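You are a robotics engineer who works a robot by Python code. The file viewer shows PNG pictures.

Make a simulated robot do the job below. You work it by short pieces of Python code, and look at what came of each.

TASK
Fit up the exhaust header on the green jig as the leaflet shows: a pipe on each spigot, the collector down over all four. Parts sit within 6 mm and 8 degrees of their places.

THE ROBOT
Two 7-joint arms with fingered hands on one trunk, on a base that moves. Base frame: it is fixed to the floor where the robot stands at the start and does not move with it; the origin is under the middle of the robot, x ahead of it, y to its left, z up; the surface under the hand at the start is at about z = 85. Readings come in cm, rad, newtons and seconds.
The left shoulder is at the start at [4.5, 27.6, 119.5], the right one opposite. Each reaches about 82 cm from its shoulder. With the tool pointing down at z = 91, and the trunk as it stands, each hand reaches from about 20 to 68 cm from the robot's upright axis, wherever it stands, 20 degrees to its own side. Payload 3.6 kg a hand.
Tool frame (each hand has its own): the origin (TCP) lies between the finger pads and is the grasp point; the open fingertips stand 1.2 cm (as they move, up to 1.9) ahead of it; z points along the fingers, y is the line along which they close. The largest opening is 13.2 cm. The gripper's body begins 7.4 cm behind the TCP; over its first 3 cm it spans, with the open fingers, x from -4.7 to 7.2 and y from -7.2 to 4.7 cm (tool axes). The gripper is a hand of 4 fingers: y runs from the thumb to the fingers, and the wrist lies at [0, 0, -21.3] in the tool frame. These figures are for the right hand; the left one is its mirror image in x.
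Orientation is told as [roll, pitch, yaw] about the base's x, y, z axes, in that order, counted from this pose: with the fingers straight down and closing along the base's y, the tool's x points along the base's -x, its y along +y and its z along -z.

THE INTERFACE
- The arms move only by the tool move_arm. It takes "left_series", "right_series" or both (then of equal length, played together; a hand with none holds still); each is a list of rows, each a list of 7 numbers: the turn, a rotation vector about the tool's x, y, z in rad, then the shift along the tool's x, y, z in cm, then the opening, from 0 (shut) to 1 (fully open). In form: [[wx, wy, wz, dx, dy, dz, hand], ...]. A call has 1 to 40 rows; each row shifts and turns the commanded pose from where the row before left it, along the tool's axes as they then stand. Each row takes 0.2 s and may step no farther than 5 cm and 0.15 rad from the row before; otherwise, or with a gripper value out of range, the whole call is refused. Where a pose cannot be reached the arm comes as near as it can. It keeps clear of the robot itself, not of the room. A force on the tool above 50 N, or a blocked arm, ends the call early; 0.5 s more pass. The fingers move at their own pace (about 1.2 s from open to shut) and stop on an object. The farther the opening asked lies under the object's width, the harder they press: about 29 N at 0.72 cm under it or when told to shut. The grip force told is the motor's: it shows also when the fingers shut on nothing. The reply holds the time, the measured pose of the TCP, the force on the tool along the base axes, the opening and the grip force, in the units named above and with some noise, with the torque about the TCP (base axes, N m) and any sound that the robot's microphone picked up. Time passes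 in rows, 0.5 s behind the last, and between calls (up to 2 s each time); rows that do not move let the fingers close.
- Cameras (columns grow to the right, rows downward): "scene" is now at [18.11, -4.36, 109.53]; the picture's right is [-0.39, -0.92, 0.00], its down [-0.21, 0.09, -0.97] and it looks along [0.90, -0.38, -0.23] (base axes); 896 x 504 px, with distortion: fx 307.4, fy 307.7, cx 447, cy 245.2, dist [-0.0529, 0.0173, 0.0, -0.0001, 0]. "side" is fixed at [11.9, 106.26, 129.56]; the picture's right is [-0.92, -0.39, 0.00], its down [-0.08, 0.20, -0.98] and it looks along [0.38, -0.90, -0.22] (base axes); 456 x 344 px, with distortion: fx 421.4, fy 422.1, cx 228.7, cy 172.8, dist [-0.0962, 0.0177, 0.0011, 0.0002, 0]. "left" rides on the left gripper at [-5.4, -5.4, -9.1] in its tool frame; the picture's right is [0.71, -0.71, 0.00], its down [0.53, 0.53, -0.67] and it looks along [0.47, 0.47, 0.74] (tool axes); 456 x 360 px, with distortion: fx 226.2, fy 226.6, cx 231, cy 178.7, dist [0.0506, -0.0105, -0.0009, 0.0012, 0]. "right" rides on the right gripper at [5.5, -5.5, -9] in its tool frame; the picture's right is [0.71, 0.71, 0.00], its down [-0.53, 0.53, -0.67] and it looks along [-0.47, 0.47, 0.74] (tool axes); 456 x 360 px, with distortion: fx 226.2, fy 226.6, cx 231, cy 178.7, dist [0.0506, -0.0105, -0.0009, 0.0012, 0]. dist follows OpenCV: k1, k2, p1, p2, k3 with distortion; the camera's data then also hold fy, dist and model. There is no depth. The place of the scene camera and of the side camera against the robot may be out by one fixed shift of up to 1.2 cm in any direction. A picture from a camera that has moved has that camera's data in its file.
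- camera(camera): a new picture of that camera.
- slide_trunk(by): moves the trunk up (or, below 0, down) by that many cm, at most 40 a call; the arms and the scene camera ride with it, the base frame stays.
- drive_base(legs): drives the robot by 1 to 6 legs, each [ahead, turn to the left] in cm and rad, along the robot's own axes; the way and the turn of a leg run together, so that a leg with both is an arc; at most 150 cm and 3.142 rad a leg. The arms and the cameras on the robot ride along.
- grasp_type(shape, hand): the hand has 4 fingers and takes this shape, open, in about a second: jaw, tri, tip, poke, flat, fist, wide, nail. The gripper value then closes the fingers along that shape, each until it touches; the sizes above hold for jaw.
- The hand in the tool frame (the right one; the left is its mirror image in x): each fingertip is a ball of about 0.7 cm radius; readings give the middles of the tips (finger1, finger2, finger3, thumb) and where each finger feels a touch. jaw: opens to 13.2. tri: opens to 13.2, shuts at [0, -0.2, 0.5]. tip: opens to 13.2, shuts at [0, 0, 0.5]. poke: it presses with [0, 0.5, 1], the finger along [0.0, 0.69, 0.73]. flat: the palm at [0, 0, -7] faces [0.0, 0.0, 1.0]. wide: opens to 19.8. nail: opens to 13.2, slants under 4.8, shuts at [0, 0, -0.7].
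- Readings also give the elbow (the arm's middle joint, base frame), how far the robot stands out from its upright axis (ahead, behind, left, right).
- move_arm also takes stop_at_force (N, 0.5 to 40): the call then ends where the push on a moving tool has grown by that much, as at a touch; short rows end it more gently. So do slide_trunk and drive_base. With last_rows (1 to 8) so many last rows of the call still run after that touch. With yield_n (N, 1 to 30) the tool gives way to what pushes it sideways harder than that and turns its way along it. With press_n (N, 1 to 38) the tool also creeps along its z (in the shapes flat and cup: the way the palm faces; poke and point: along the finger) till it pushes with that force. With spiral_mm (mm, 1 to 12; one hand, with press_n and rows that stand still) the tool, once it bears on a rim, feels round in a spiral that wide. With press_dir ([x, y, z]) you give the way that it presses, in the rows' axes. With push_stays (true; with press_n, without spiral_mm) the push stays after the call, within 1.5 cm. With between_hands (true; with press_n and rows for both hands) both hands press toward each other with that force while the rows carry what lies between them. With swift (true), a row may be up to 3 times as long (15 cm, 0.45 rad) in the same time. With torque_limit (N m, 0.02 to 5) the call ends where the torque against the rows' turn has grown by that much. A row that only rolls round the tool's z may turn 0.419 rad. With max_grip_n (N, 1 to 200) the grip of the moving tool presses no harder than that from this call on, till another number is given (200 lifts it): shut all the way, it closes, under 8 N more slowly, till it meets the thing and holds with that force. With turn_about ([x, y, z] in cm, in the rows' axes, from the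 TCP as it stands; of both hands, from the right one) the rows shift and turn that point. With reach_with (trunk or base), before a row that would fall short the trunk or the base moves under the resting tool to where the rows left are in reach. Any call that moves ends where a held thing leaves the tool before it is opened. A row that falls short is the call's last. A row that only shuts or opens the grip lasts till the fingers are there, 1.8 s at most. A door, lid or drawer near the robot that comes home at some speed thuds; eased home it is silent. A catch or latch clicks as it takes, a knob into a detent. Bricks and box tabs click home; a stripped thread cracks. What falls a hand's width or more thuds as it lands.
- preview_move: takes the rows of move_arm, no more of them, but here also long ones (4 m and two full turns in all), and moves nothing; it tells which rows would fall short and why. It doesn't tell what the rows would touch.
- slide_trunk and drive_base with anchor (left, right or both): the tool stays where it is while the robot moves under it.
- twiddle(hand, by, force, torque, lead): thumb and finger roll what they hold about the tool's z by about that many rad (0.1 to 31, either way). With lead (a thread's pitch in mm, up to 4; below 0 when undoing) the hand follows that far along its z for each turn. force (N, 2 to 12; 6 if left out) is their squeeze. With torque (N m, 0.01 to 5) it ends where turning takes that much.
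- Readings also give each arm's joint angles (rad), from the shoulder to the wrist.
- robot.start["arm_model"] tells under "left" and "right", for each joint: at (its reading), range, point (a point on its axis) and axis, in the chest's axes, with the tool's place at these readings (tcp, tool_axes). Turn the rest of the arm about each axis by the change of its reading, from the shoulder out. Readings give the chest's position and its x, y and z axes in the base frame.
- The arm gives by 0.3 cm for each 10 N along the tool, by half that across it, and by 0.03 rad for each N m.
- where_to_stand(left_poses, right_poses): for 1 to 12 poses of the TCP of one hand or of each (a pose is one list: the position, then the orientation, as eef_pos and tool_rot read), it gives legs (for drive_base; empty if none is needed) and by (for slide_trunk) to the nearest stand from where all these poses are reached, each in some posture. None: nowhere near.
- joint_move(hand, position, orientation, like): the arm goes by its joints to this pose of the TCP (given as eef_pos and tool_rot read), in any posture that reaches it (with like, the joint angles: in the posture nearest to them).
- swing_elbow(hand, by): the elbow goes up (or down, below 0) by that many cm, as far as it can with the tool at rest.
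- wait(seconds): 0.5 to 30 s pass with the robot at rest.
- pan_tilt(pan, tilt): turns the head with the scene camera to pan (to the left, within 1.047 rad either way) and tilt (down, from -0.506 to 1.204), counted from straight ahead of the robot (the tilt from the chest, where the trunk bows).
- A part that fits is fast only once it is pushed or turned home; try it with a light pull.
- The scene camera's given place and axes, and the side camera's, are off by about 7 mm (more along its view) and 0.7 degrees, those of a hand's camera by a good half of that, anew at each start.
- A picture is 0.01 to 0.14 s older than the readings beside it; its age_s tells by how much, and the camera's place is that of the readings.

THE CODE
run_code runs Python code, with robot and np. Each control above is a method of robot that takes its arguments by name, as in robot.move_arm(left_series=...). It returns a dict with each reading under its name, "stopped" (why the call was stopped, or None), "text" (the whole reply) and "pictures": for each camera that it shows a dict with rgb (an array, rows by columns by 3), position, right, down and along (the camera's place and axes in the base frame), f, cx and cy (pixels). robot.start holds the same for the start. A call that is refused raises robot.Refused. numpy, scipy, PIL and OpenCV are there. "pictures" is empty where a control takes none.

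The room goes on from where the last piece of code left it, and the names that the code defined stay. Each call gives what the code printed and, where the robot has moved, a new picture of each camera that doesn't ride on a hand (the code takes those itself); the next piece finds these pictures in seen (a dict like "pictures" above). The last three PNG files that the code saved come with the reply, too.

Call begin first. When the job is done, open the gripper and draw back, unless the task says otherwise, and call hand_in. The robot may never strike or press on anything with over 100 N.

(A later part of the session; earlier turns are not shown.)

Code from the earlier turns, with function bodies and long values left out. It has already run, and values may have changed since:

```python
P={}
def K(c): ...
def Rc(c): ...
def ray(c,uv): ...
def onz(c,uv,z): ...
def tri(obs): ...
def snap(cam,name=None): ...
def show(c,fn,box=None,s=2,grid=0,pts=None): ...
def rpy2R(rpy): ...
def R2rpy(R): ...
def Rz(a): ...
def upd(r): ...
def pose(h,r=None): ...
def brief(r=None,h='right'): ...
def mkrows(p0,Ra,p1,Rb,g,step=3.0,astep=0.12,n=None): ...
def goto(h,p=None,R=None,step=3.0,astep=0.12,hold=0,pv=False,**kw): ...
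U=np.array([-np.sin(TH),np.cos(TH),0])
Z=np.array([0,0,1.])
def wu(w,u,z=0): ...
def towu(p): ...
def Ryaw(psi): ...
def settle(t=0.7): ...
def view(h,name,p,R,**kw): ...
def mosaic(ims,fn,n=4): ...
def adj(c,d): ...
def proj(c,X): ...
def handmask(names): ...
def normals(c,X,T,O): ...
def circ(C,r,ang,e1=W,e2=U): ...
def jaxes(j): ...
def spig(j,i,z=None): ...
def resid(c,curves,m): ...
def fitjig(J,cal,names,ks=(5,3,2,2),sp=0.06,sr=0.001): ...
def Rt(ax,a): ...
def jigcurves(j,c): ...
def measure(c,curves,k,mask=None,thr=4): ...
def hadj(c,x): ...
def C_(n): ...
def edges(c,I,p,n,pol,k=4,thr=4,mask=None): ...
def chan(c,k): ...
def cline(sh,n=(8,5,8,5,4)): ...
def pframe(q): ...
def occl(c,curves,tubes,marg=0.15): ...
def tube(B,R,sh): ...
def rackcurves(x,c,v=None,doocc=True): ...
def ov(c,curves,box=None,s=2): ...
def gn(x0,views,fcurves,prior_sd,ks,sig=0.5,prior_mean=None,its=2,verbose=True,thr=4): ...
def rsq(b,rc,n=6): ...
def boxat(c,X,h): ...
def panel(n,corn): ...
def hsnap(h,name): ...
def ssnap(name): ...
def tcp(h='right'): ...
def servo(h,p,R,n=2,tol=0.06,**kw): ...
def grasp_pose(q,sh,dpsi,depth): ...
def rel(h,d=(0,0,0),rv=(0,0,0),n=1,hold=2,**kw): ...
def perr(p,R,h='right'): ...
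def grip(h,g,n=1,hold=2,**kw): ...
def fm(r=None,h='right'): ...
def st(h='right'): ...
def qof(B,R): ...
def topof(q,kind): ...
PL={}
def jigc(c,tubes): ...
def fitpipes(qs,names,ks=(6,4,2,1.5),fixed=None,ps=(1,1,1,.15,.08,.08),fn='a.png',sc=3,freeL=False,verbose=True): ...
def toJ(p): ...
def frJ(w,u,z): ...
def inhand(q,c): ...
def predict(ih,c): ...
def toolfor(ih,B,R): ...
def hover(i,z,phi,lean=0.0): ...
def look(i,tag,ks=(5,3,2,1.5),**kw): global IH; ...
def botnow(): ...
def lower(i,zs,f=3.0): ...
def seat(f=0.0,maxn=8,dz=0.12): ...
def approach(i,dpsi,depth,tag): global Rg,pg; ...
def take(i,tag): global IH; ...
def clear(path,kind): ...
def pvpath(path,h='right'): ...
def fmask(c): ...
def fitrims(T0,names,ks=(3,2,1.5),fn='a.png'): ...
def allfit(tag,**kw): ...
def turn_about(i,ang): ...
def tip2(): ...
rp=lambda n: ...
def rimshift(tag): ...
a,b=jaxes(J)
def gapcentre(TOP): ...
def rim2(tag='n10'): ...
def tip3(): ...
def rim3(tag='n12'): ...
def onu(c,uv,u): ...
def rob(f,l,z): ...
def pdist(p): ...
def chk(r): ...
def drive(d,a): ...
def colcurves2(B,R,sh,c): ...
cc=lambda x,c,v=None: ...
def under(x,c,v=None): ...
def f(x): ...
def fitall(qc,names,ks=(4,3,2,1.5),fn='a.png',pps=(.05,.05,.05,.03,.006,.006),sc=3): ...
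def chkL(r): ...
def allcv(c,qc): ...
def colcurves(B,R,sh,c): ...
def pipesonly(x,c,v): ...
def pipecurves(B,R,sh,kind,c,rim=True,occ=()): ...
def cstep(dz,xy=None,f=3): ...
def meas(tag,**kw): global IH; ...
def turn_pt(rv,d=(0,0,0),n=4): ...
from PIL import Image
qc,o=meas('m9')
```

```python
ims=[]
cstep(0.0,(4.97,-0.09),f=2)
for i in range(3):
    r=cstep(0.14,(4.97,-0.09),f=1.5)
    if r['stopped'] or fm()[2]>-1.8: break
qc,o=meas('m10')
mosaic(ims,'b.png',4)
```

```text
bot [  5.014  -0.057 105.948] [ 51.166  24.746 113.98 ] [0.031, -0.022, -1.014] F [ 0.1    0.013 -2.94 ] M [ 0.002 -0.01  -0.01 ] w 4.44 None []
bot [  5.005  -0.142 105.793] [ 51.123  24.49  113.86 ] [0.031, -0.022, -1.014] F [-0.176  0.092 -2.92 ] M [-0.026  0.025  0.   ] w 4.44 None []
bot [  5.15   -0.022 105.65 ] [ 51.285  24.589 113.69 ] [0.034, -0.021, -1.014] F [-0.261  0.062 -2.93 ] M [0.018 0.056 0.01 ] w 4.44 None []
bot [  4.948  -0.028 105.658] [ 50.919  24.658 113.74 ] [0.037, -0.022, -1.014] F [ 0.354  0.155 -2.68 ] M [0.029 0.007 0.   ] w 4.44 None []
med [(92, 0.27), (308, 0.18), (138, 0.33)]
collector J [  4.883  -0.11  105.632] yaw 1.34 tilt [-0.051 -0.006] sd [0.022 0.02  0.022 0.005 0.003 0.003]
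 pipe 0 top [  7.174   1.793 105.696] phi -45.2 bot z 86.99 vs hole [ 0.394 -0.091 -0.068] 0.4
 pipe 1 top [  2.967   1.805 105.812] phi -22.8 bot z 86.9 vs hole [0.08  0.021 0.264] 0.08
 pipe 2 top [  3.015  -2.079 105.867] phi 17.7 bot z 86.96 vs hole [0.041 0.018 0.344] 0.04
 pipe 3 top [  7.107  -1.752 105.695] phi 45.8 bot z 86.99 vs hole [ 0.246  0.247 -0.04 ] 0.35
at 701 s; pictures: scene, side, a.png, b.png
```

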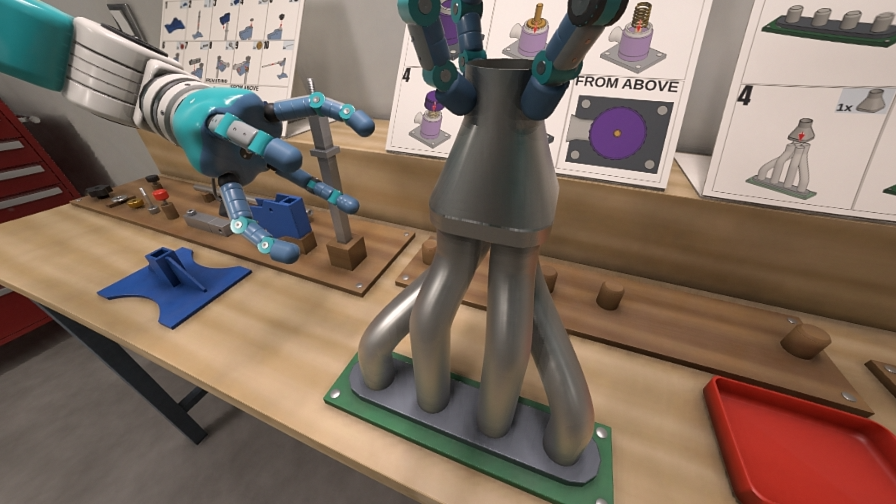

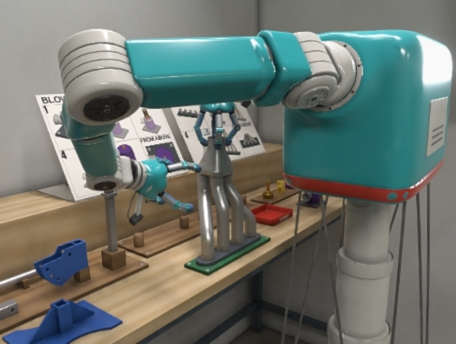

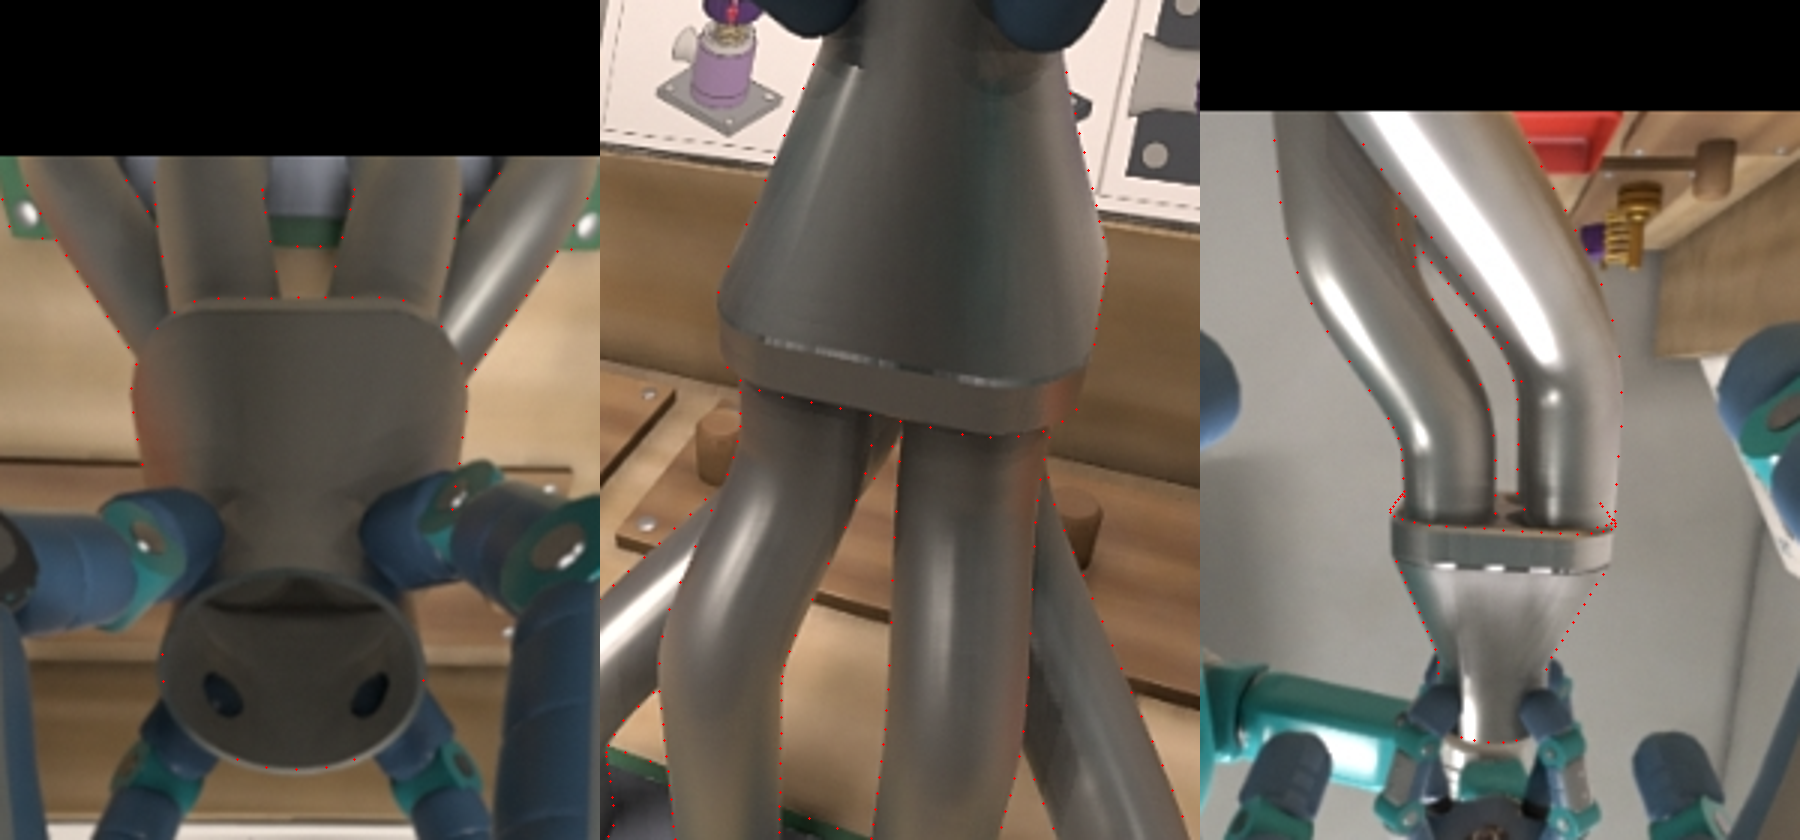

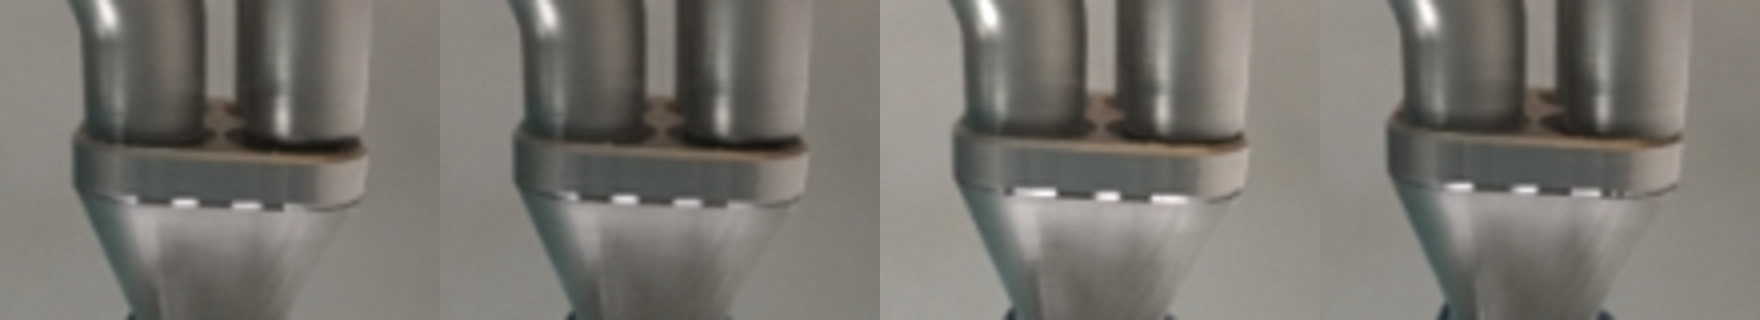

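```python
ims=[]
r=rel('right',0.33*a+0.07*b,rv=-0.012*Z,n=4,hold=5,stop_at_force=3);st();print(toJ(botnow()))
qc,o=meas('m11')
```

```text
[ 51.32   24.834 113.64 ] [0.032, -0.022, -1.032] F [-0.121 -0.316 -3.06 ] M [-0.056  0.018 -0.01 ] w 4.39 None []
[  5.217  -0.026 105.541]
med [(92, 0.19), (300, 0.16), (133, 0.22)]
collector J [  5.168  -0.019 105.58 ] yaw 0.39 tilt [-0.052 -0.003] sd [0.02  0.019 0.022 0.005 0.003 0.002]
 pipe 0 top [  7.246   1.802 105.663] phi -44.8 bot z 86.98 vs hole [ 0.151 -0.134 -0.033] 0.2
 pipe 1 top [  3.16    1.828 105.798] phi -22.7 bot z 86.92 vs hole [-0.042 -0.079  0.315] 0.09
 pipe 2 top [  3.088  -1.985 105.854] phi 18.0 bot z 86.96 vs hole [-0.136 -0.011  0.39 ] 0.14
 pipe 3 top [  7.104  -1.74  105.687] phi 45.8 bot z 86.98 vs hole [-0.013  0.206  0.013] 0.21
at 703 s; pictures: scene, side, a.png
```

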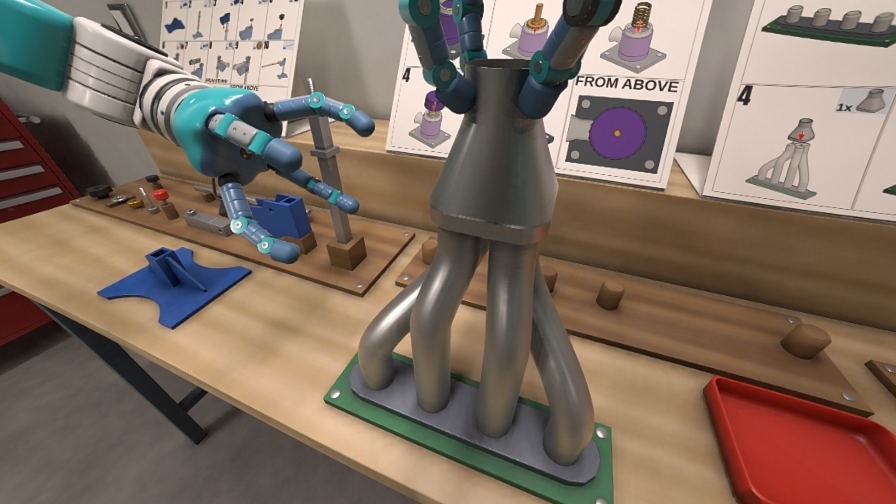

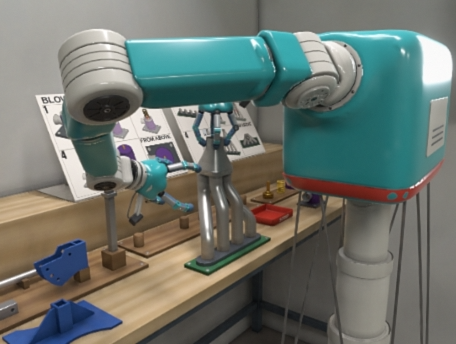

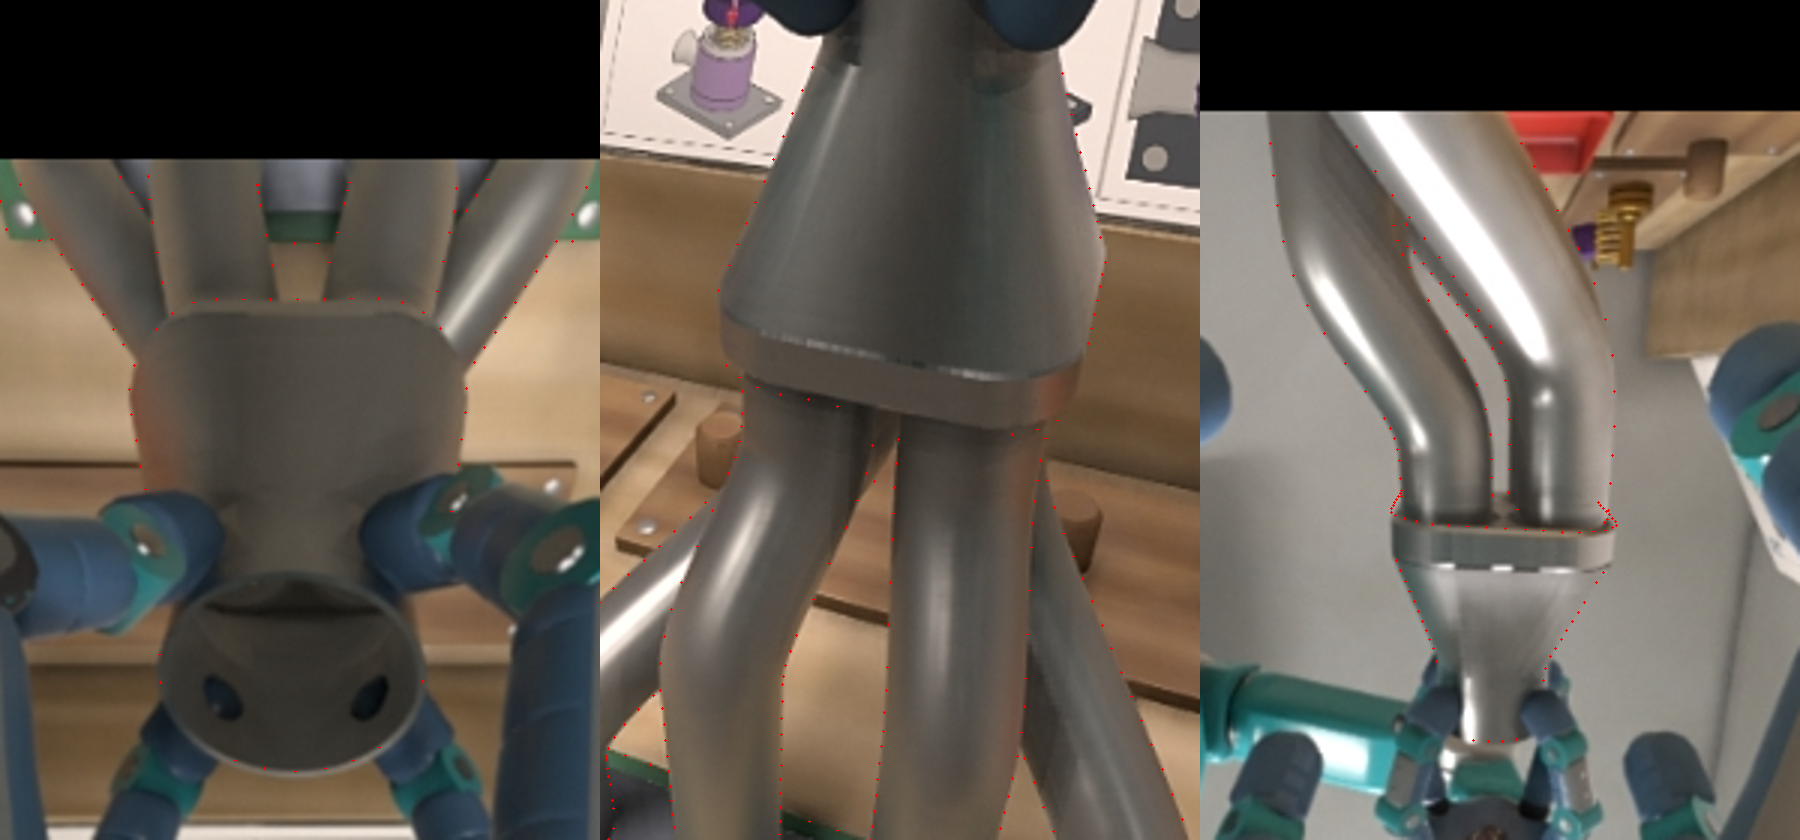

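```python
ims=[]
r=rel('right',0.12*a,rv=-0.012*Z,n=3,hold=5,stop_at_force=3);st();print(toJ(botnow()))
for i in range(3):
    r=cstep(0.15,None,f=2)
    if r['stopped'] or fm()[2]>-1.5: break
qc,o=meas('m12')
mosaic(ims,'b.png',3)
```

```text
[ 51.442  24.749 113.64 ] [0.037, -0.023, -1.039] F [-0.129 -0.061 -2.97 ] M [-0.021  0.046  0.03 ] w 4.39 None []
[  5.264  -0.019 105.644]
bot [  5.297  -0.135 105.453] [ 51.575  24.667 113.4  ] [0.034, -0.021, -1.041] F [-0.919  0.154 -2.75 ] M [0.054 0.033 0.   ] w 4.41 None []
bot [  5.255   0.039 105.343] [ 51.434  24.83  113.32 ] [0.037, -0.021, -1.041] F [ 0.166 -0.095 -2.71 ] M [0.022 0.036 0.   ] w 4.41 None []
bot [  5.364   0.047 105.213] [ 51.544  24.927 113.27 ] [0.034, -0.021, -1.041] F [-0.317 -0.269 -2.92 ] M [-0.053  0.049  0.   ] w 4.41 None []
med [(87, 0.18), (289, 0.16), (126, 0.36)]
collector J [  5.331   0.009 105.229] yaw -0.29 tilt [-0.052 -0.001] sd [0.021 0.02  0.022 0.006 0.003 0.002]
 pipe 0 top [  7.185   1.781 105.68 ] phi -45.3 bot z 86.98 vs hole [-0.073 -0.157  0.35 ] 0.17
 pipe 1 top [  3.316   1.863 105.761] phi -22.5 bot z 86.91 vs hole [-0.053 -0.095  0.634] 0.11
 pipe 2 top [  3.15   -1.935 105.826] phi 18.2 bot z 86.94 vs hole [-0.196 -0.013  0.714] 0.2
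 pipe 3 top [  7.201  -1.867 105.7  ] phi 44.9 bot z 86.98 vs hole [-0.038  0.075  0.376] 0.08
at 711 s; pictures: scene, side, a.png, b.png
```

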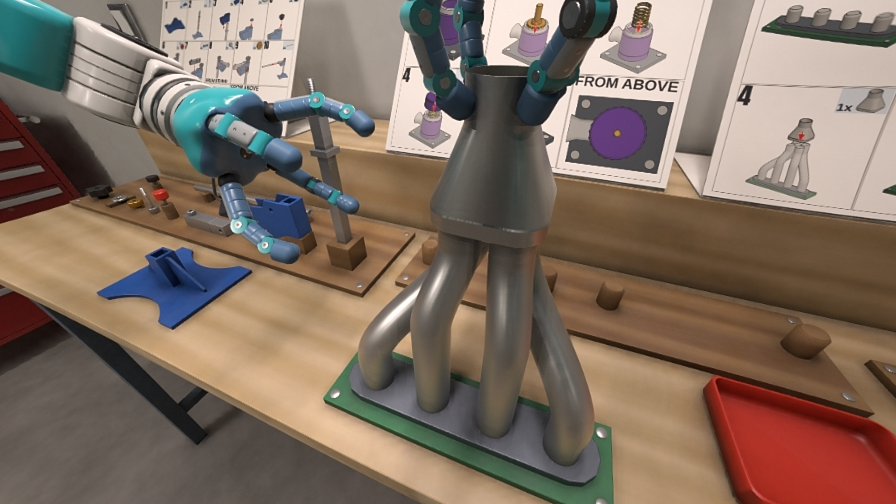

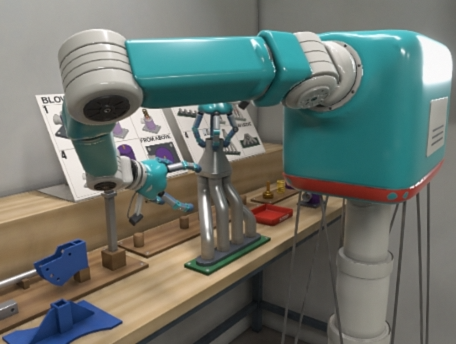

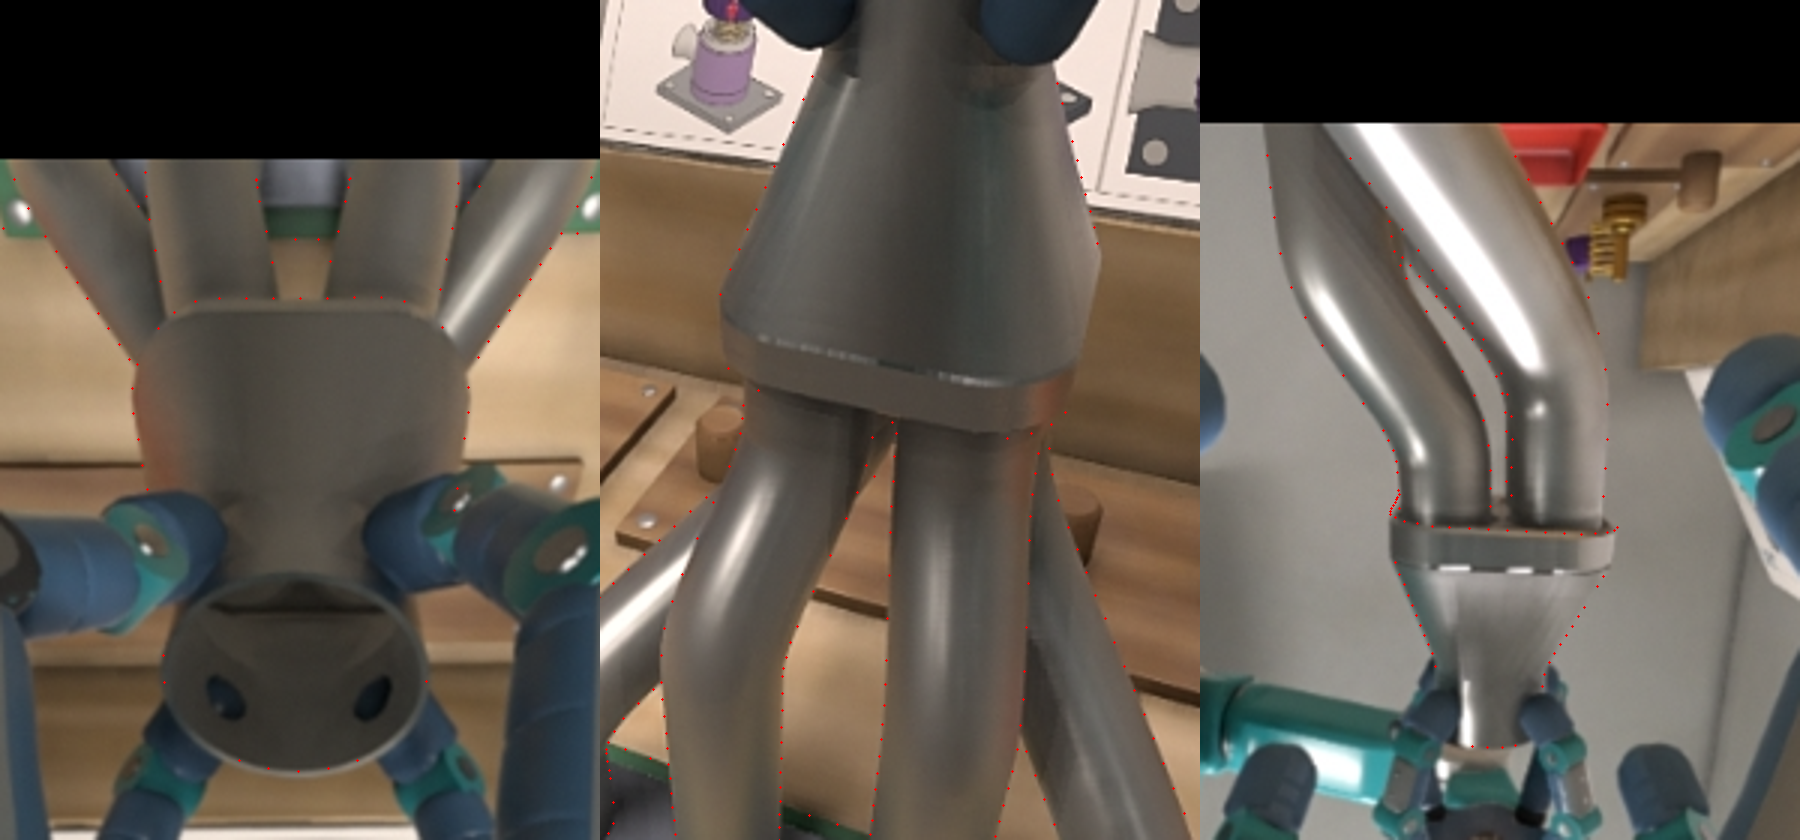

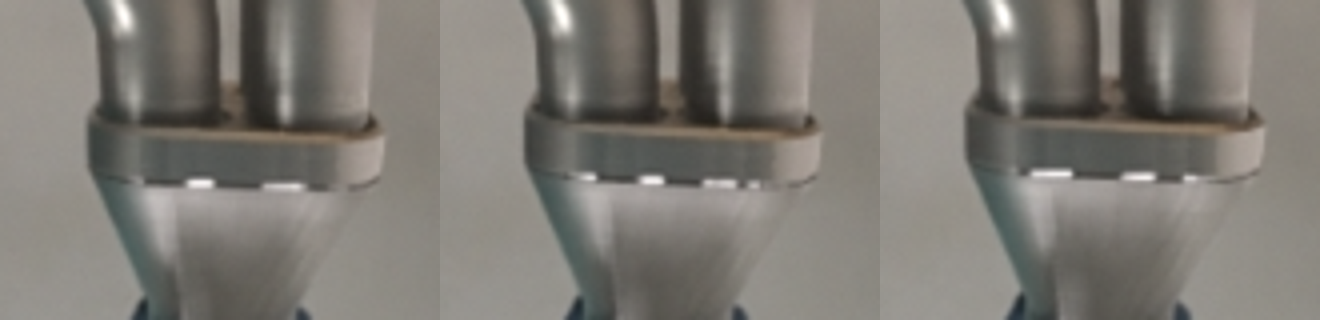

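```python
ims=[]
r=turn_pt(0.055*U,-0.2*a-0.05*Z,5);st();print(toJ(botnow()))
qc,o=meas('m13')
```

```text
base [13.74  16.764] 0.011 elbow [ 49.002  -4.22  134.2  ] rad 41.0 to panel 59.0 hand [ 51.872  24.799 113.07 ]
[ 51.872  24.799 113.07 ] [-0.002, 0.016, -1.039] F [ 0.413  0.035 -2.62 ] M [ 0.053 -0.049  0.02 ] w 4.39 None []
[  5.114  -0.049 105.104]
med [(103, 0.18), (299, 0.16), (124, 0.26)]
collector J [  5.217  -0.006 105.098] yaw 0.13 tilt [-0.006 -0.011] sd [0.021 0.019 0.022 0.005 0.003 0.003]
 pipe 0 top [  7.242   1.778 105.662] phi -44.7 bot z 86.99 vs hole [ 0.092 -0.155  0.533] 0.18
 pipe 1 top [  3.235   1.825 105.769] phi -22.6 bot z 86.91 vs hole [-0.035 -0.097  0.662] 0.1
 pipe 2 top [  3.091  -1.95  105.833] phi 18.3 bot z 86.94 vs hole [-0.187  0.01   0.769] 0.19
 pipe 3 top [  7.158  -1.845 105.702] phi 45.0 bot z 86.97 vs hole [-0.     0.103  0.612] 0.1
at 713 s; pictures: scene, side, a.png
```

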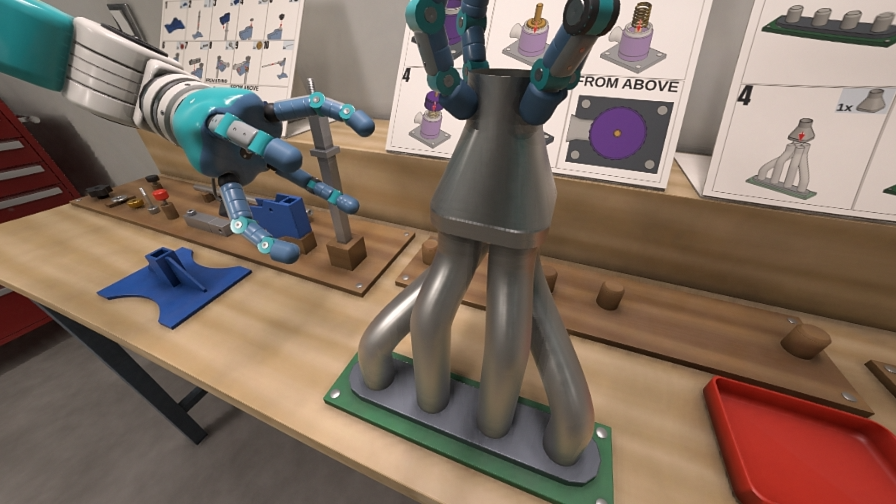

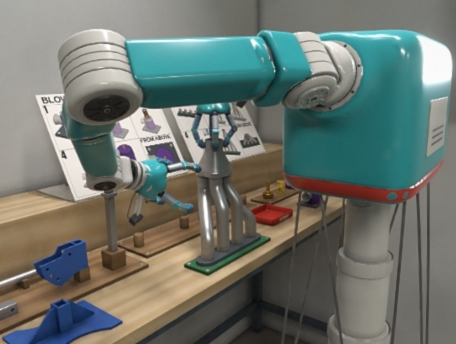

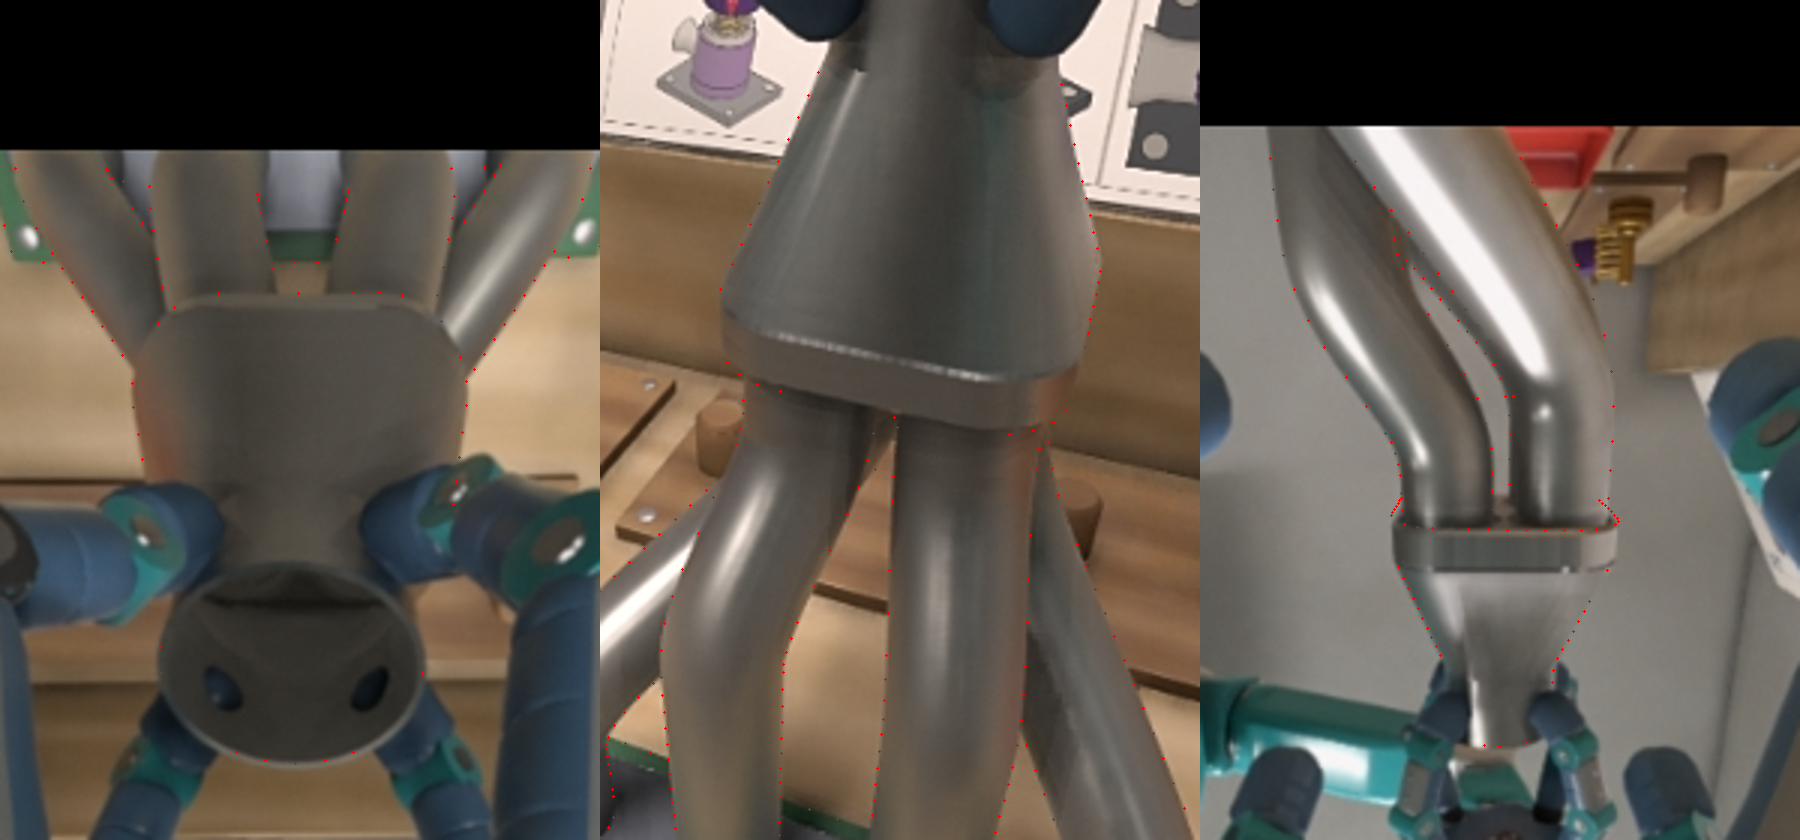

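```python
ims=[]
for i in range(8):
    r=cstep(0.2,(5.0,0.0),f=3)
    if r['stopped'] or fm()[2]>-0.8: break
qc,o=meas('m14')
mosaic(ims,'b.png',4)
```

```text
bot [  5.2     0.02  105.033] [ 51.671  24.782 113.02 ] [-0.002, 0.016, -1.039] F [ 0.715  0.588 -2.75 ] M [ 0.026 -0.025  0.03 ] w 4.39 None []
bot [  5.114  -0.076 104.759] [ 51.716  24.721 112.72 ] [-0.002, 0.014, -1.039] F [ 1.057  0.093 -2.35 ] M [-0.009 -0.094 -0.01 ] w 4.44 None []
bot [  4.986  -0.098 104.704] [ 51.63  24.65 112.7 ] [-0.002, 0.014, -1.039] F [ 1.098 -0.215 -2.62 ] M [-0.016 -0.106  0.02 ] w 4.44 None []
bot [  5.043   0.09  104.51 ] [ 51.601  24.817 112.49 ] [-0.004, 0.015, -1.039] F [ 1.229 -0.554  0.49 ] M [-0.027 -0.017  0.02 ] w 4.44 stopped in row 4 (right hand): the force on the tool changed by as much as was asked; the commanded pose now lies on the row's line, as far along as the tool got []
med [(107, 0.22), (293, 0.16), (129, 0.43)]
collector J [  5.056   0.032 104.548] yaw 0.15 tilt [-0.009  0.001] sd [0.021 0.019 0.023 0.006 0.003 0.002]
 pipe 0 top [  7.122   1.783 105.703] phi -45.2 bot z 86.98 vs hole [ 0.14  -0.195  1.138] 0.24
 pipe 1 top [  3.098   1.889 105.766] phi -22.3 bot z 86.88 vs hole [-0.003 -0.078  1.237] 0.08
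 pipe 2 top [  3.082  -1.945 105.837] phi 18.3 bot z 86.95 vs hole [-0.028 -0.033  1.306] 0.04
 pipe 3 top [  7.041  -1.794 105.716] phi 45.7 bot z 86.96 vs hole [0.05  0.108 1.149] 0.12
at 720 s; pictures: scene, side, a.png, b.png
```

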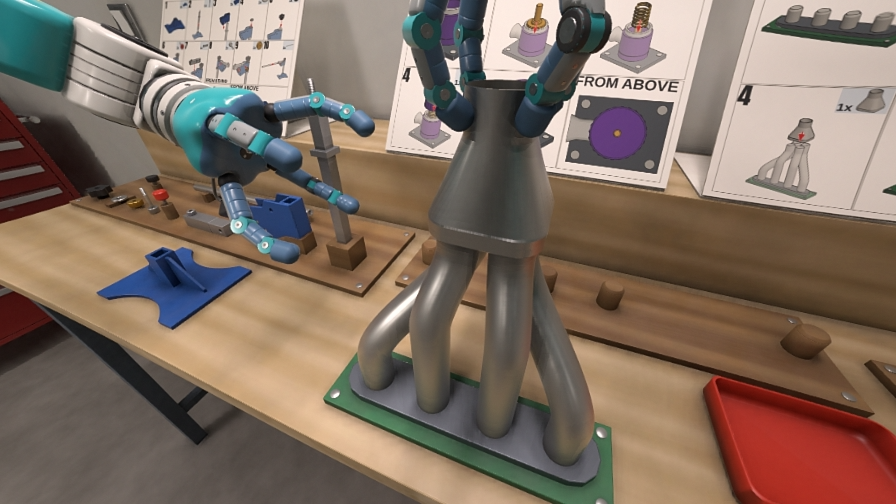

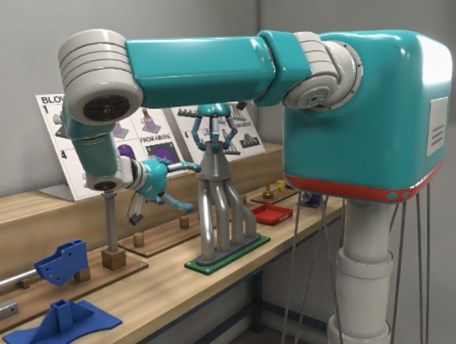

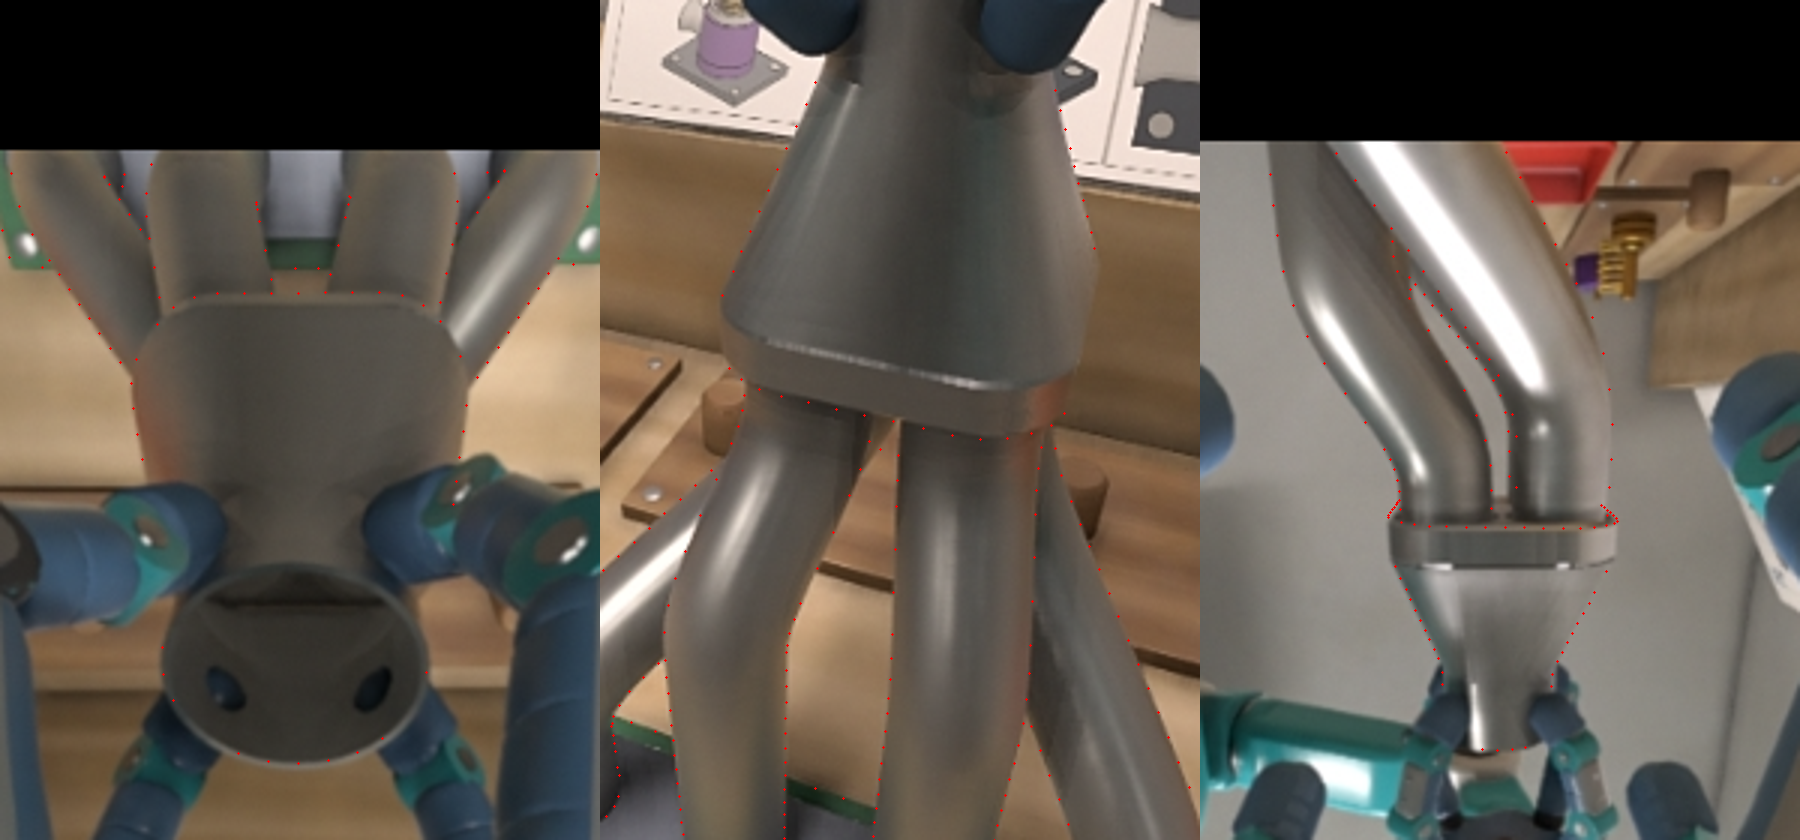

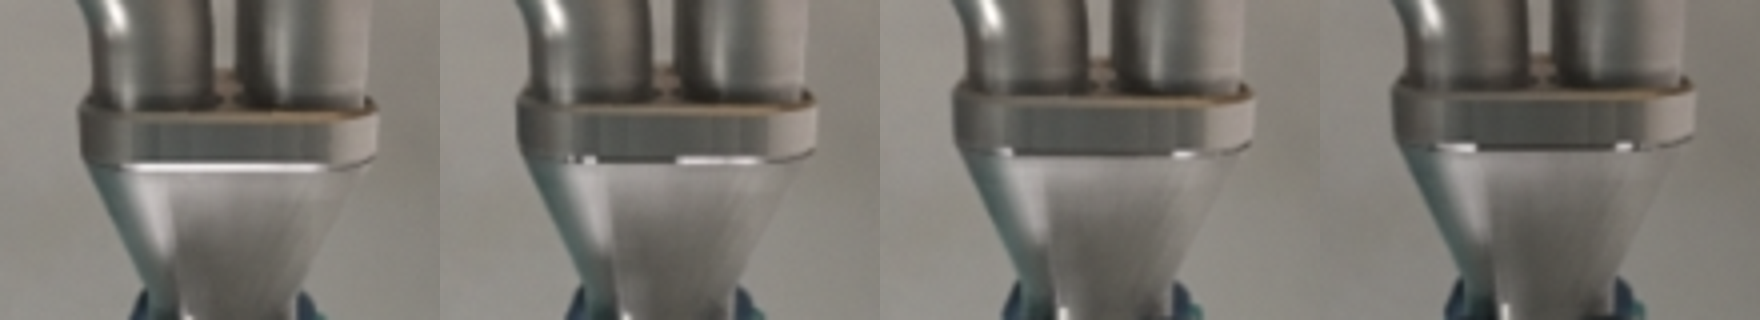

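```python
ims=[]
for i in range(4):
    r=cstep(0.1,None,f=8)
    if r['stopped'] or fm()[2]>7: break
qc,o=meas('m15')
mosaic(ims,'b.png',4)
```

```text
bot [  5.086   0.038 104.543] [ 51.613  24.81  112.48 ] [-0.002, 0.015, -1.04] F [ 1.04  -0.496 -0.65 ] M [-0.001 -0.041  0.02 ] w 4.44 None []
bot [  5.086   0.079 104.533] [ 51.614  24.851 112.47 ] [-0.002, 0.015, -1.04] F [ 1.241 -1.045  2.   ] M [-0.065  0.016  0.   ] w 4.44 None []
bot [  5.069   0.044 104.513] [ 51.601  24.817 112.45 ] [-0.002, 0.015, -1.04] F [ 1.794 -0.73   4.51 ] M [-0.051 -0.002  0.03 ] w 4.45 None []
bot [  5.04   -0.017 104.449] [ 51.559  24.777 112.44 ] [0.0, 0.015, -1.04] F [ 2.172 -0.241  6.06 ] M [-0.012  0.007  0.02 ] w 4.45 None []
med [(107, 0.21), (296, 0.17), (122, 0.46)]
collector J [  4.999  -0.019 104.501] yaw 0.01 tilt [-0.009  0.002] sd [0.02  0.018 0.022 0.005 0.003 0.002]
 pipe 0 top [  7.215   1.725 105.684] phi -44.9 bot z 87.02 vs hole [ 0.287 -0.198  1.167] 0.35
 pipe 1 top [  3.062   1.83  105.763] phi -22.4 bot z 86.87 vs hole [ 0.014 -0.093  1.281] 0.09
 pipe 2 top [  3.069  -1.989 105.834] phi 18.4 bot z 86.94 vs hole [ 0.022 -0.032  1.347] 0.04
 pipe 3 top [  6.992  -1.817 105.744] phi 45.7 bot z 86.96 vs hole [0.064 0.14  1.223] 0.15
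at 728 s; pictures: scene, side, a.png, b.png
```

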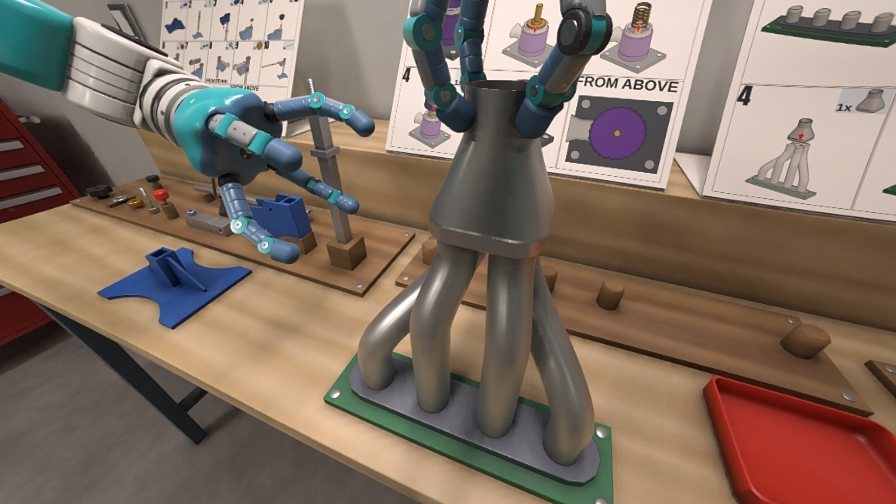

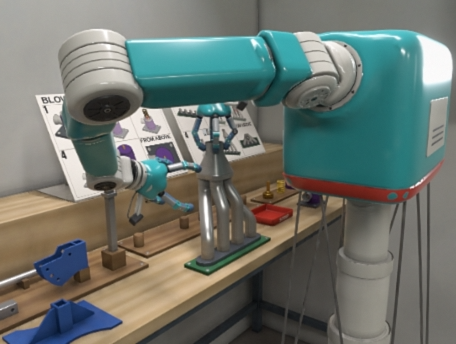

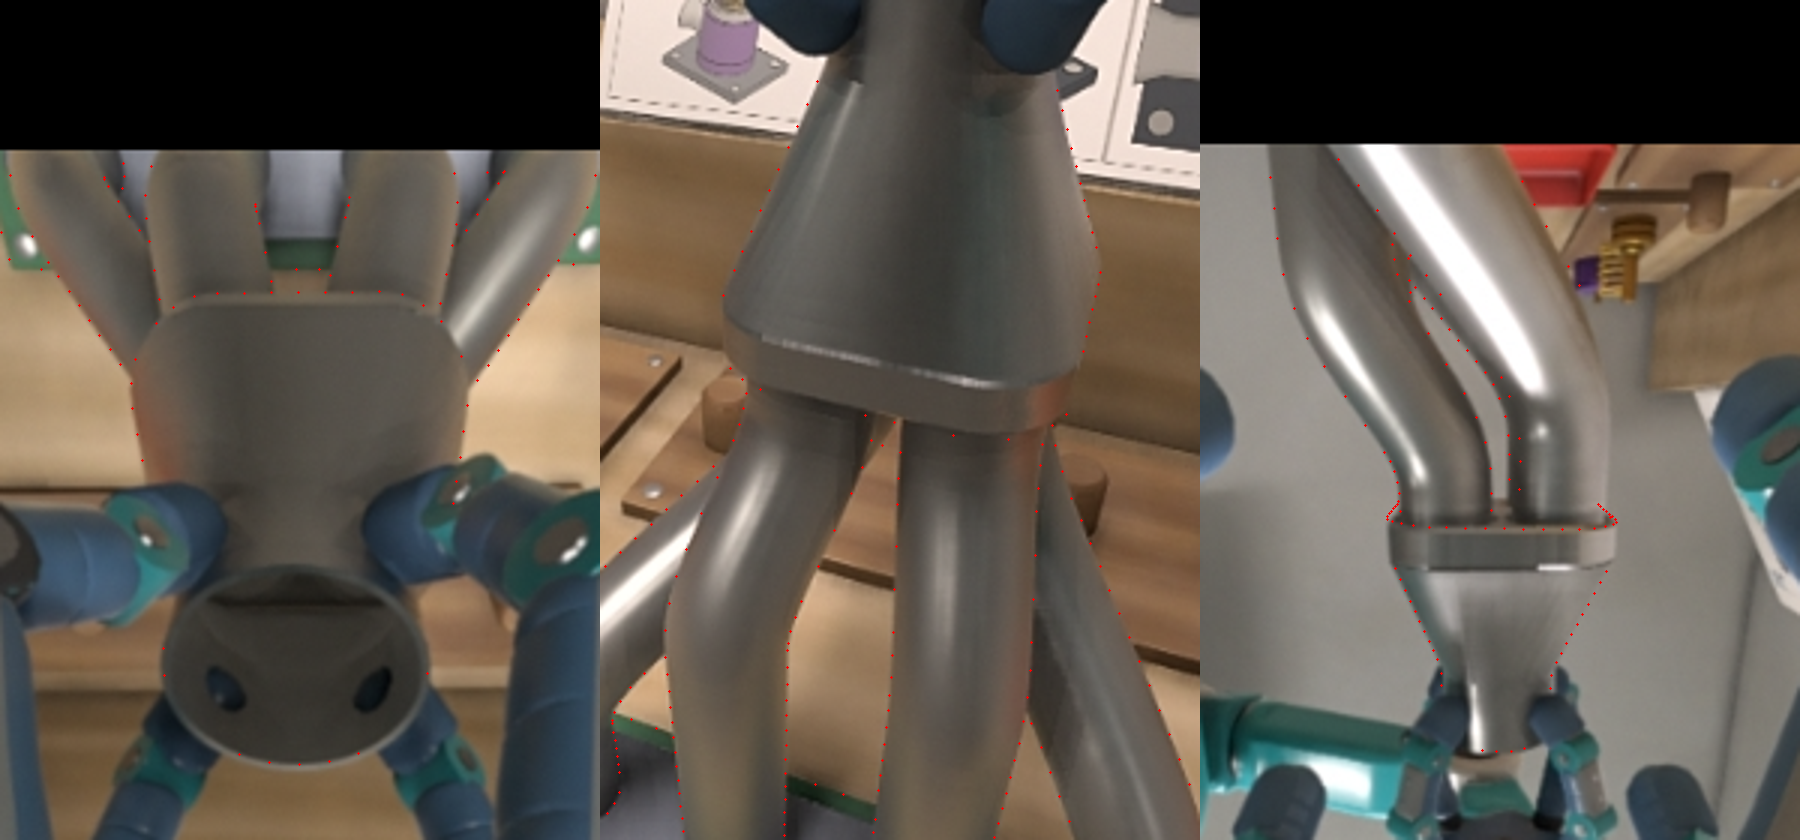

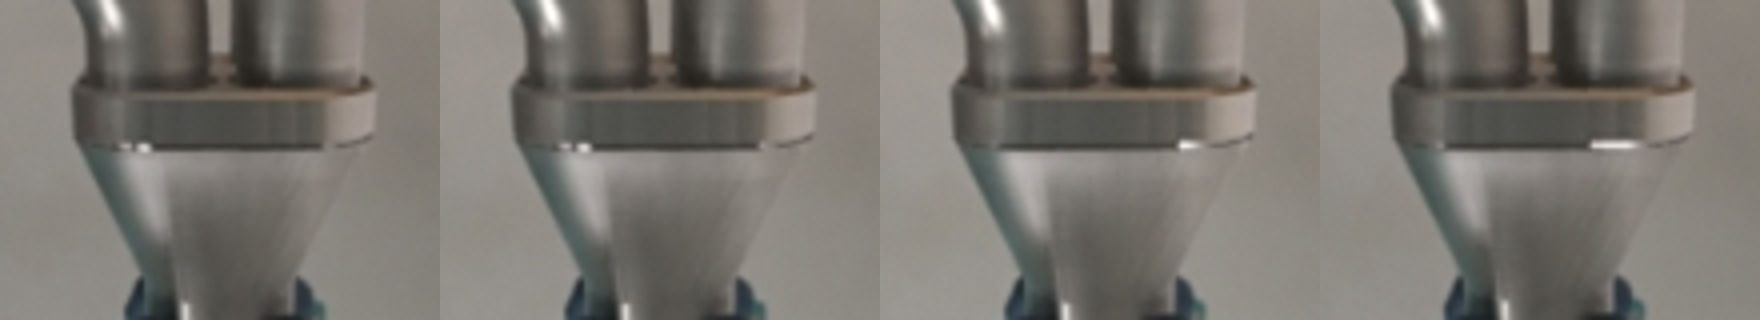

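```python
r=rel('right',0.22*Z+0.08*a,n=3,hold=5);st();print(toJ(botnow()))
for g in [0.3,0.33,0.36,0.42,0.55]:
    r=grip('right',g,n=2,hold=3);st()
c=hsnap('right','m16');ssnap('m16s');hsnap('left','m16l')['sd']=[.003]*3+[.15]*3
qc,o,cs=fitall(qc,['m16','m16s','m16l'],ks=(4,3,2,1.5))
```

```text
[ 51.72   24.794 112.56 ] [-0.002, 0.015, -1.04] F [ 1.401 -1.069  2.52 ] M [-0.05  0.04  0.02] w 4.45 None []
[  5.113   0.033 104.59 ]
[ 51.758  24.762 112.59 ] [-0.002, 0.015, -1.04] F [ 0.92  -0.421  0.5  ] M [-0.037 -0.019  0.   ] w 4.47 None []
[ 51.776  24.858 112.52 ] [0.0, 0.015, -1.04] F [ 1.34  -0.282  1.48 ] M [-0.049 -0.011  0.02 ] w 4.51 None []
[ 51.776  24.858 112.47 ] [-0.002, 0.015, -1.04] F [ 1.06  -0.317  1.09 ] M [-0.012  0.007  0.01 ] w 4.71 None []
[ 51.743  24.871 112.47 ] [-0.002, 0.015, -1.04] F [ 0.33 -0.18  0.1 ] M [-0.015 -0.024  0.   ] w 5.44 None []
[ 51.752  24.873 112.47 ] [-0.002, 0.015, -1.04] F [-0.145  0.048  0.05 ] M [-0.002  0.01   0.   ] w 7.21 None []
med [(112, 0.23), (308, 0.17), (127, 0.29)]
collector J [  5.238  -0.    104.492] yaw 0.34 tilt [0.013 0.003] sd [0.02  0.018 0.022 0.005 0.003 0.002]
 pipe 0 top [  7.201   1.78  105.659] phi -45.2 bot z 86.97 vs hole [ 0.019 -0.175  1.198] 0.18
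 pipe 1 top [  3.273   1.846 105.738] phi -21.9 bot z 86.88 vs hole [-0.03  -0.086  1.228] 0.09
 pipe 2 top [  3.15   -2.    105.816] phi 18.4 bot z 86.93 vs hole [-0.177 -0.052  1.292] 0.18
 pipe 3 top [  7.163  -1.833 105.675] phi 45.5 bot z 86.95 vs hole [-0.041  0.092  1.202] 0.1
at 738 s; pictures: scene, side, a.png
```

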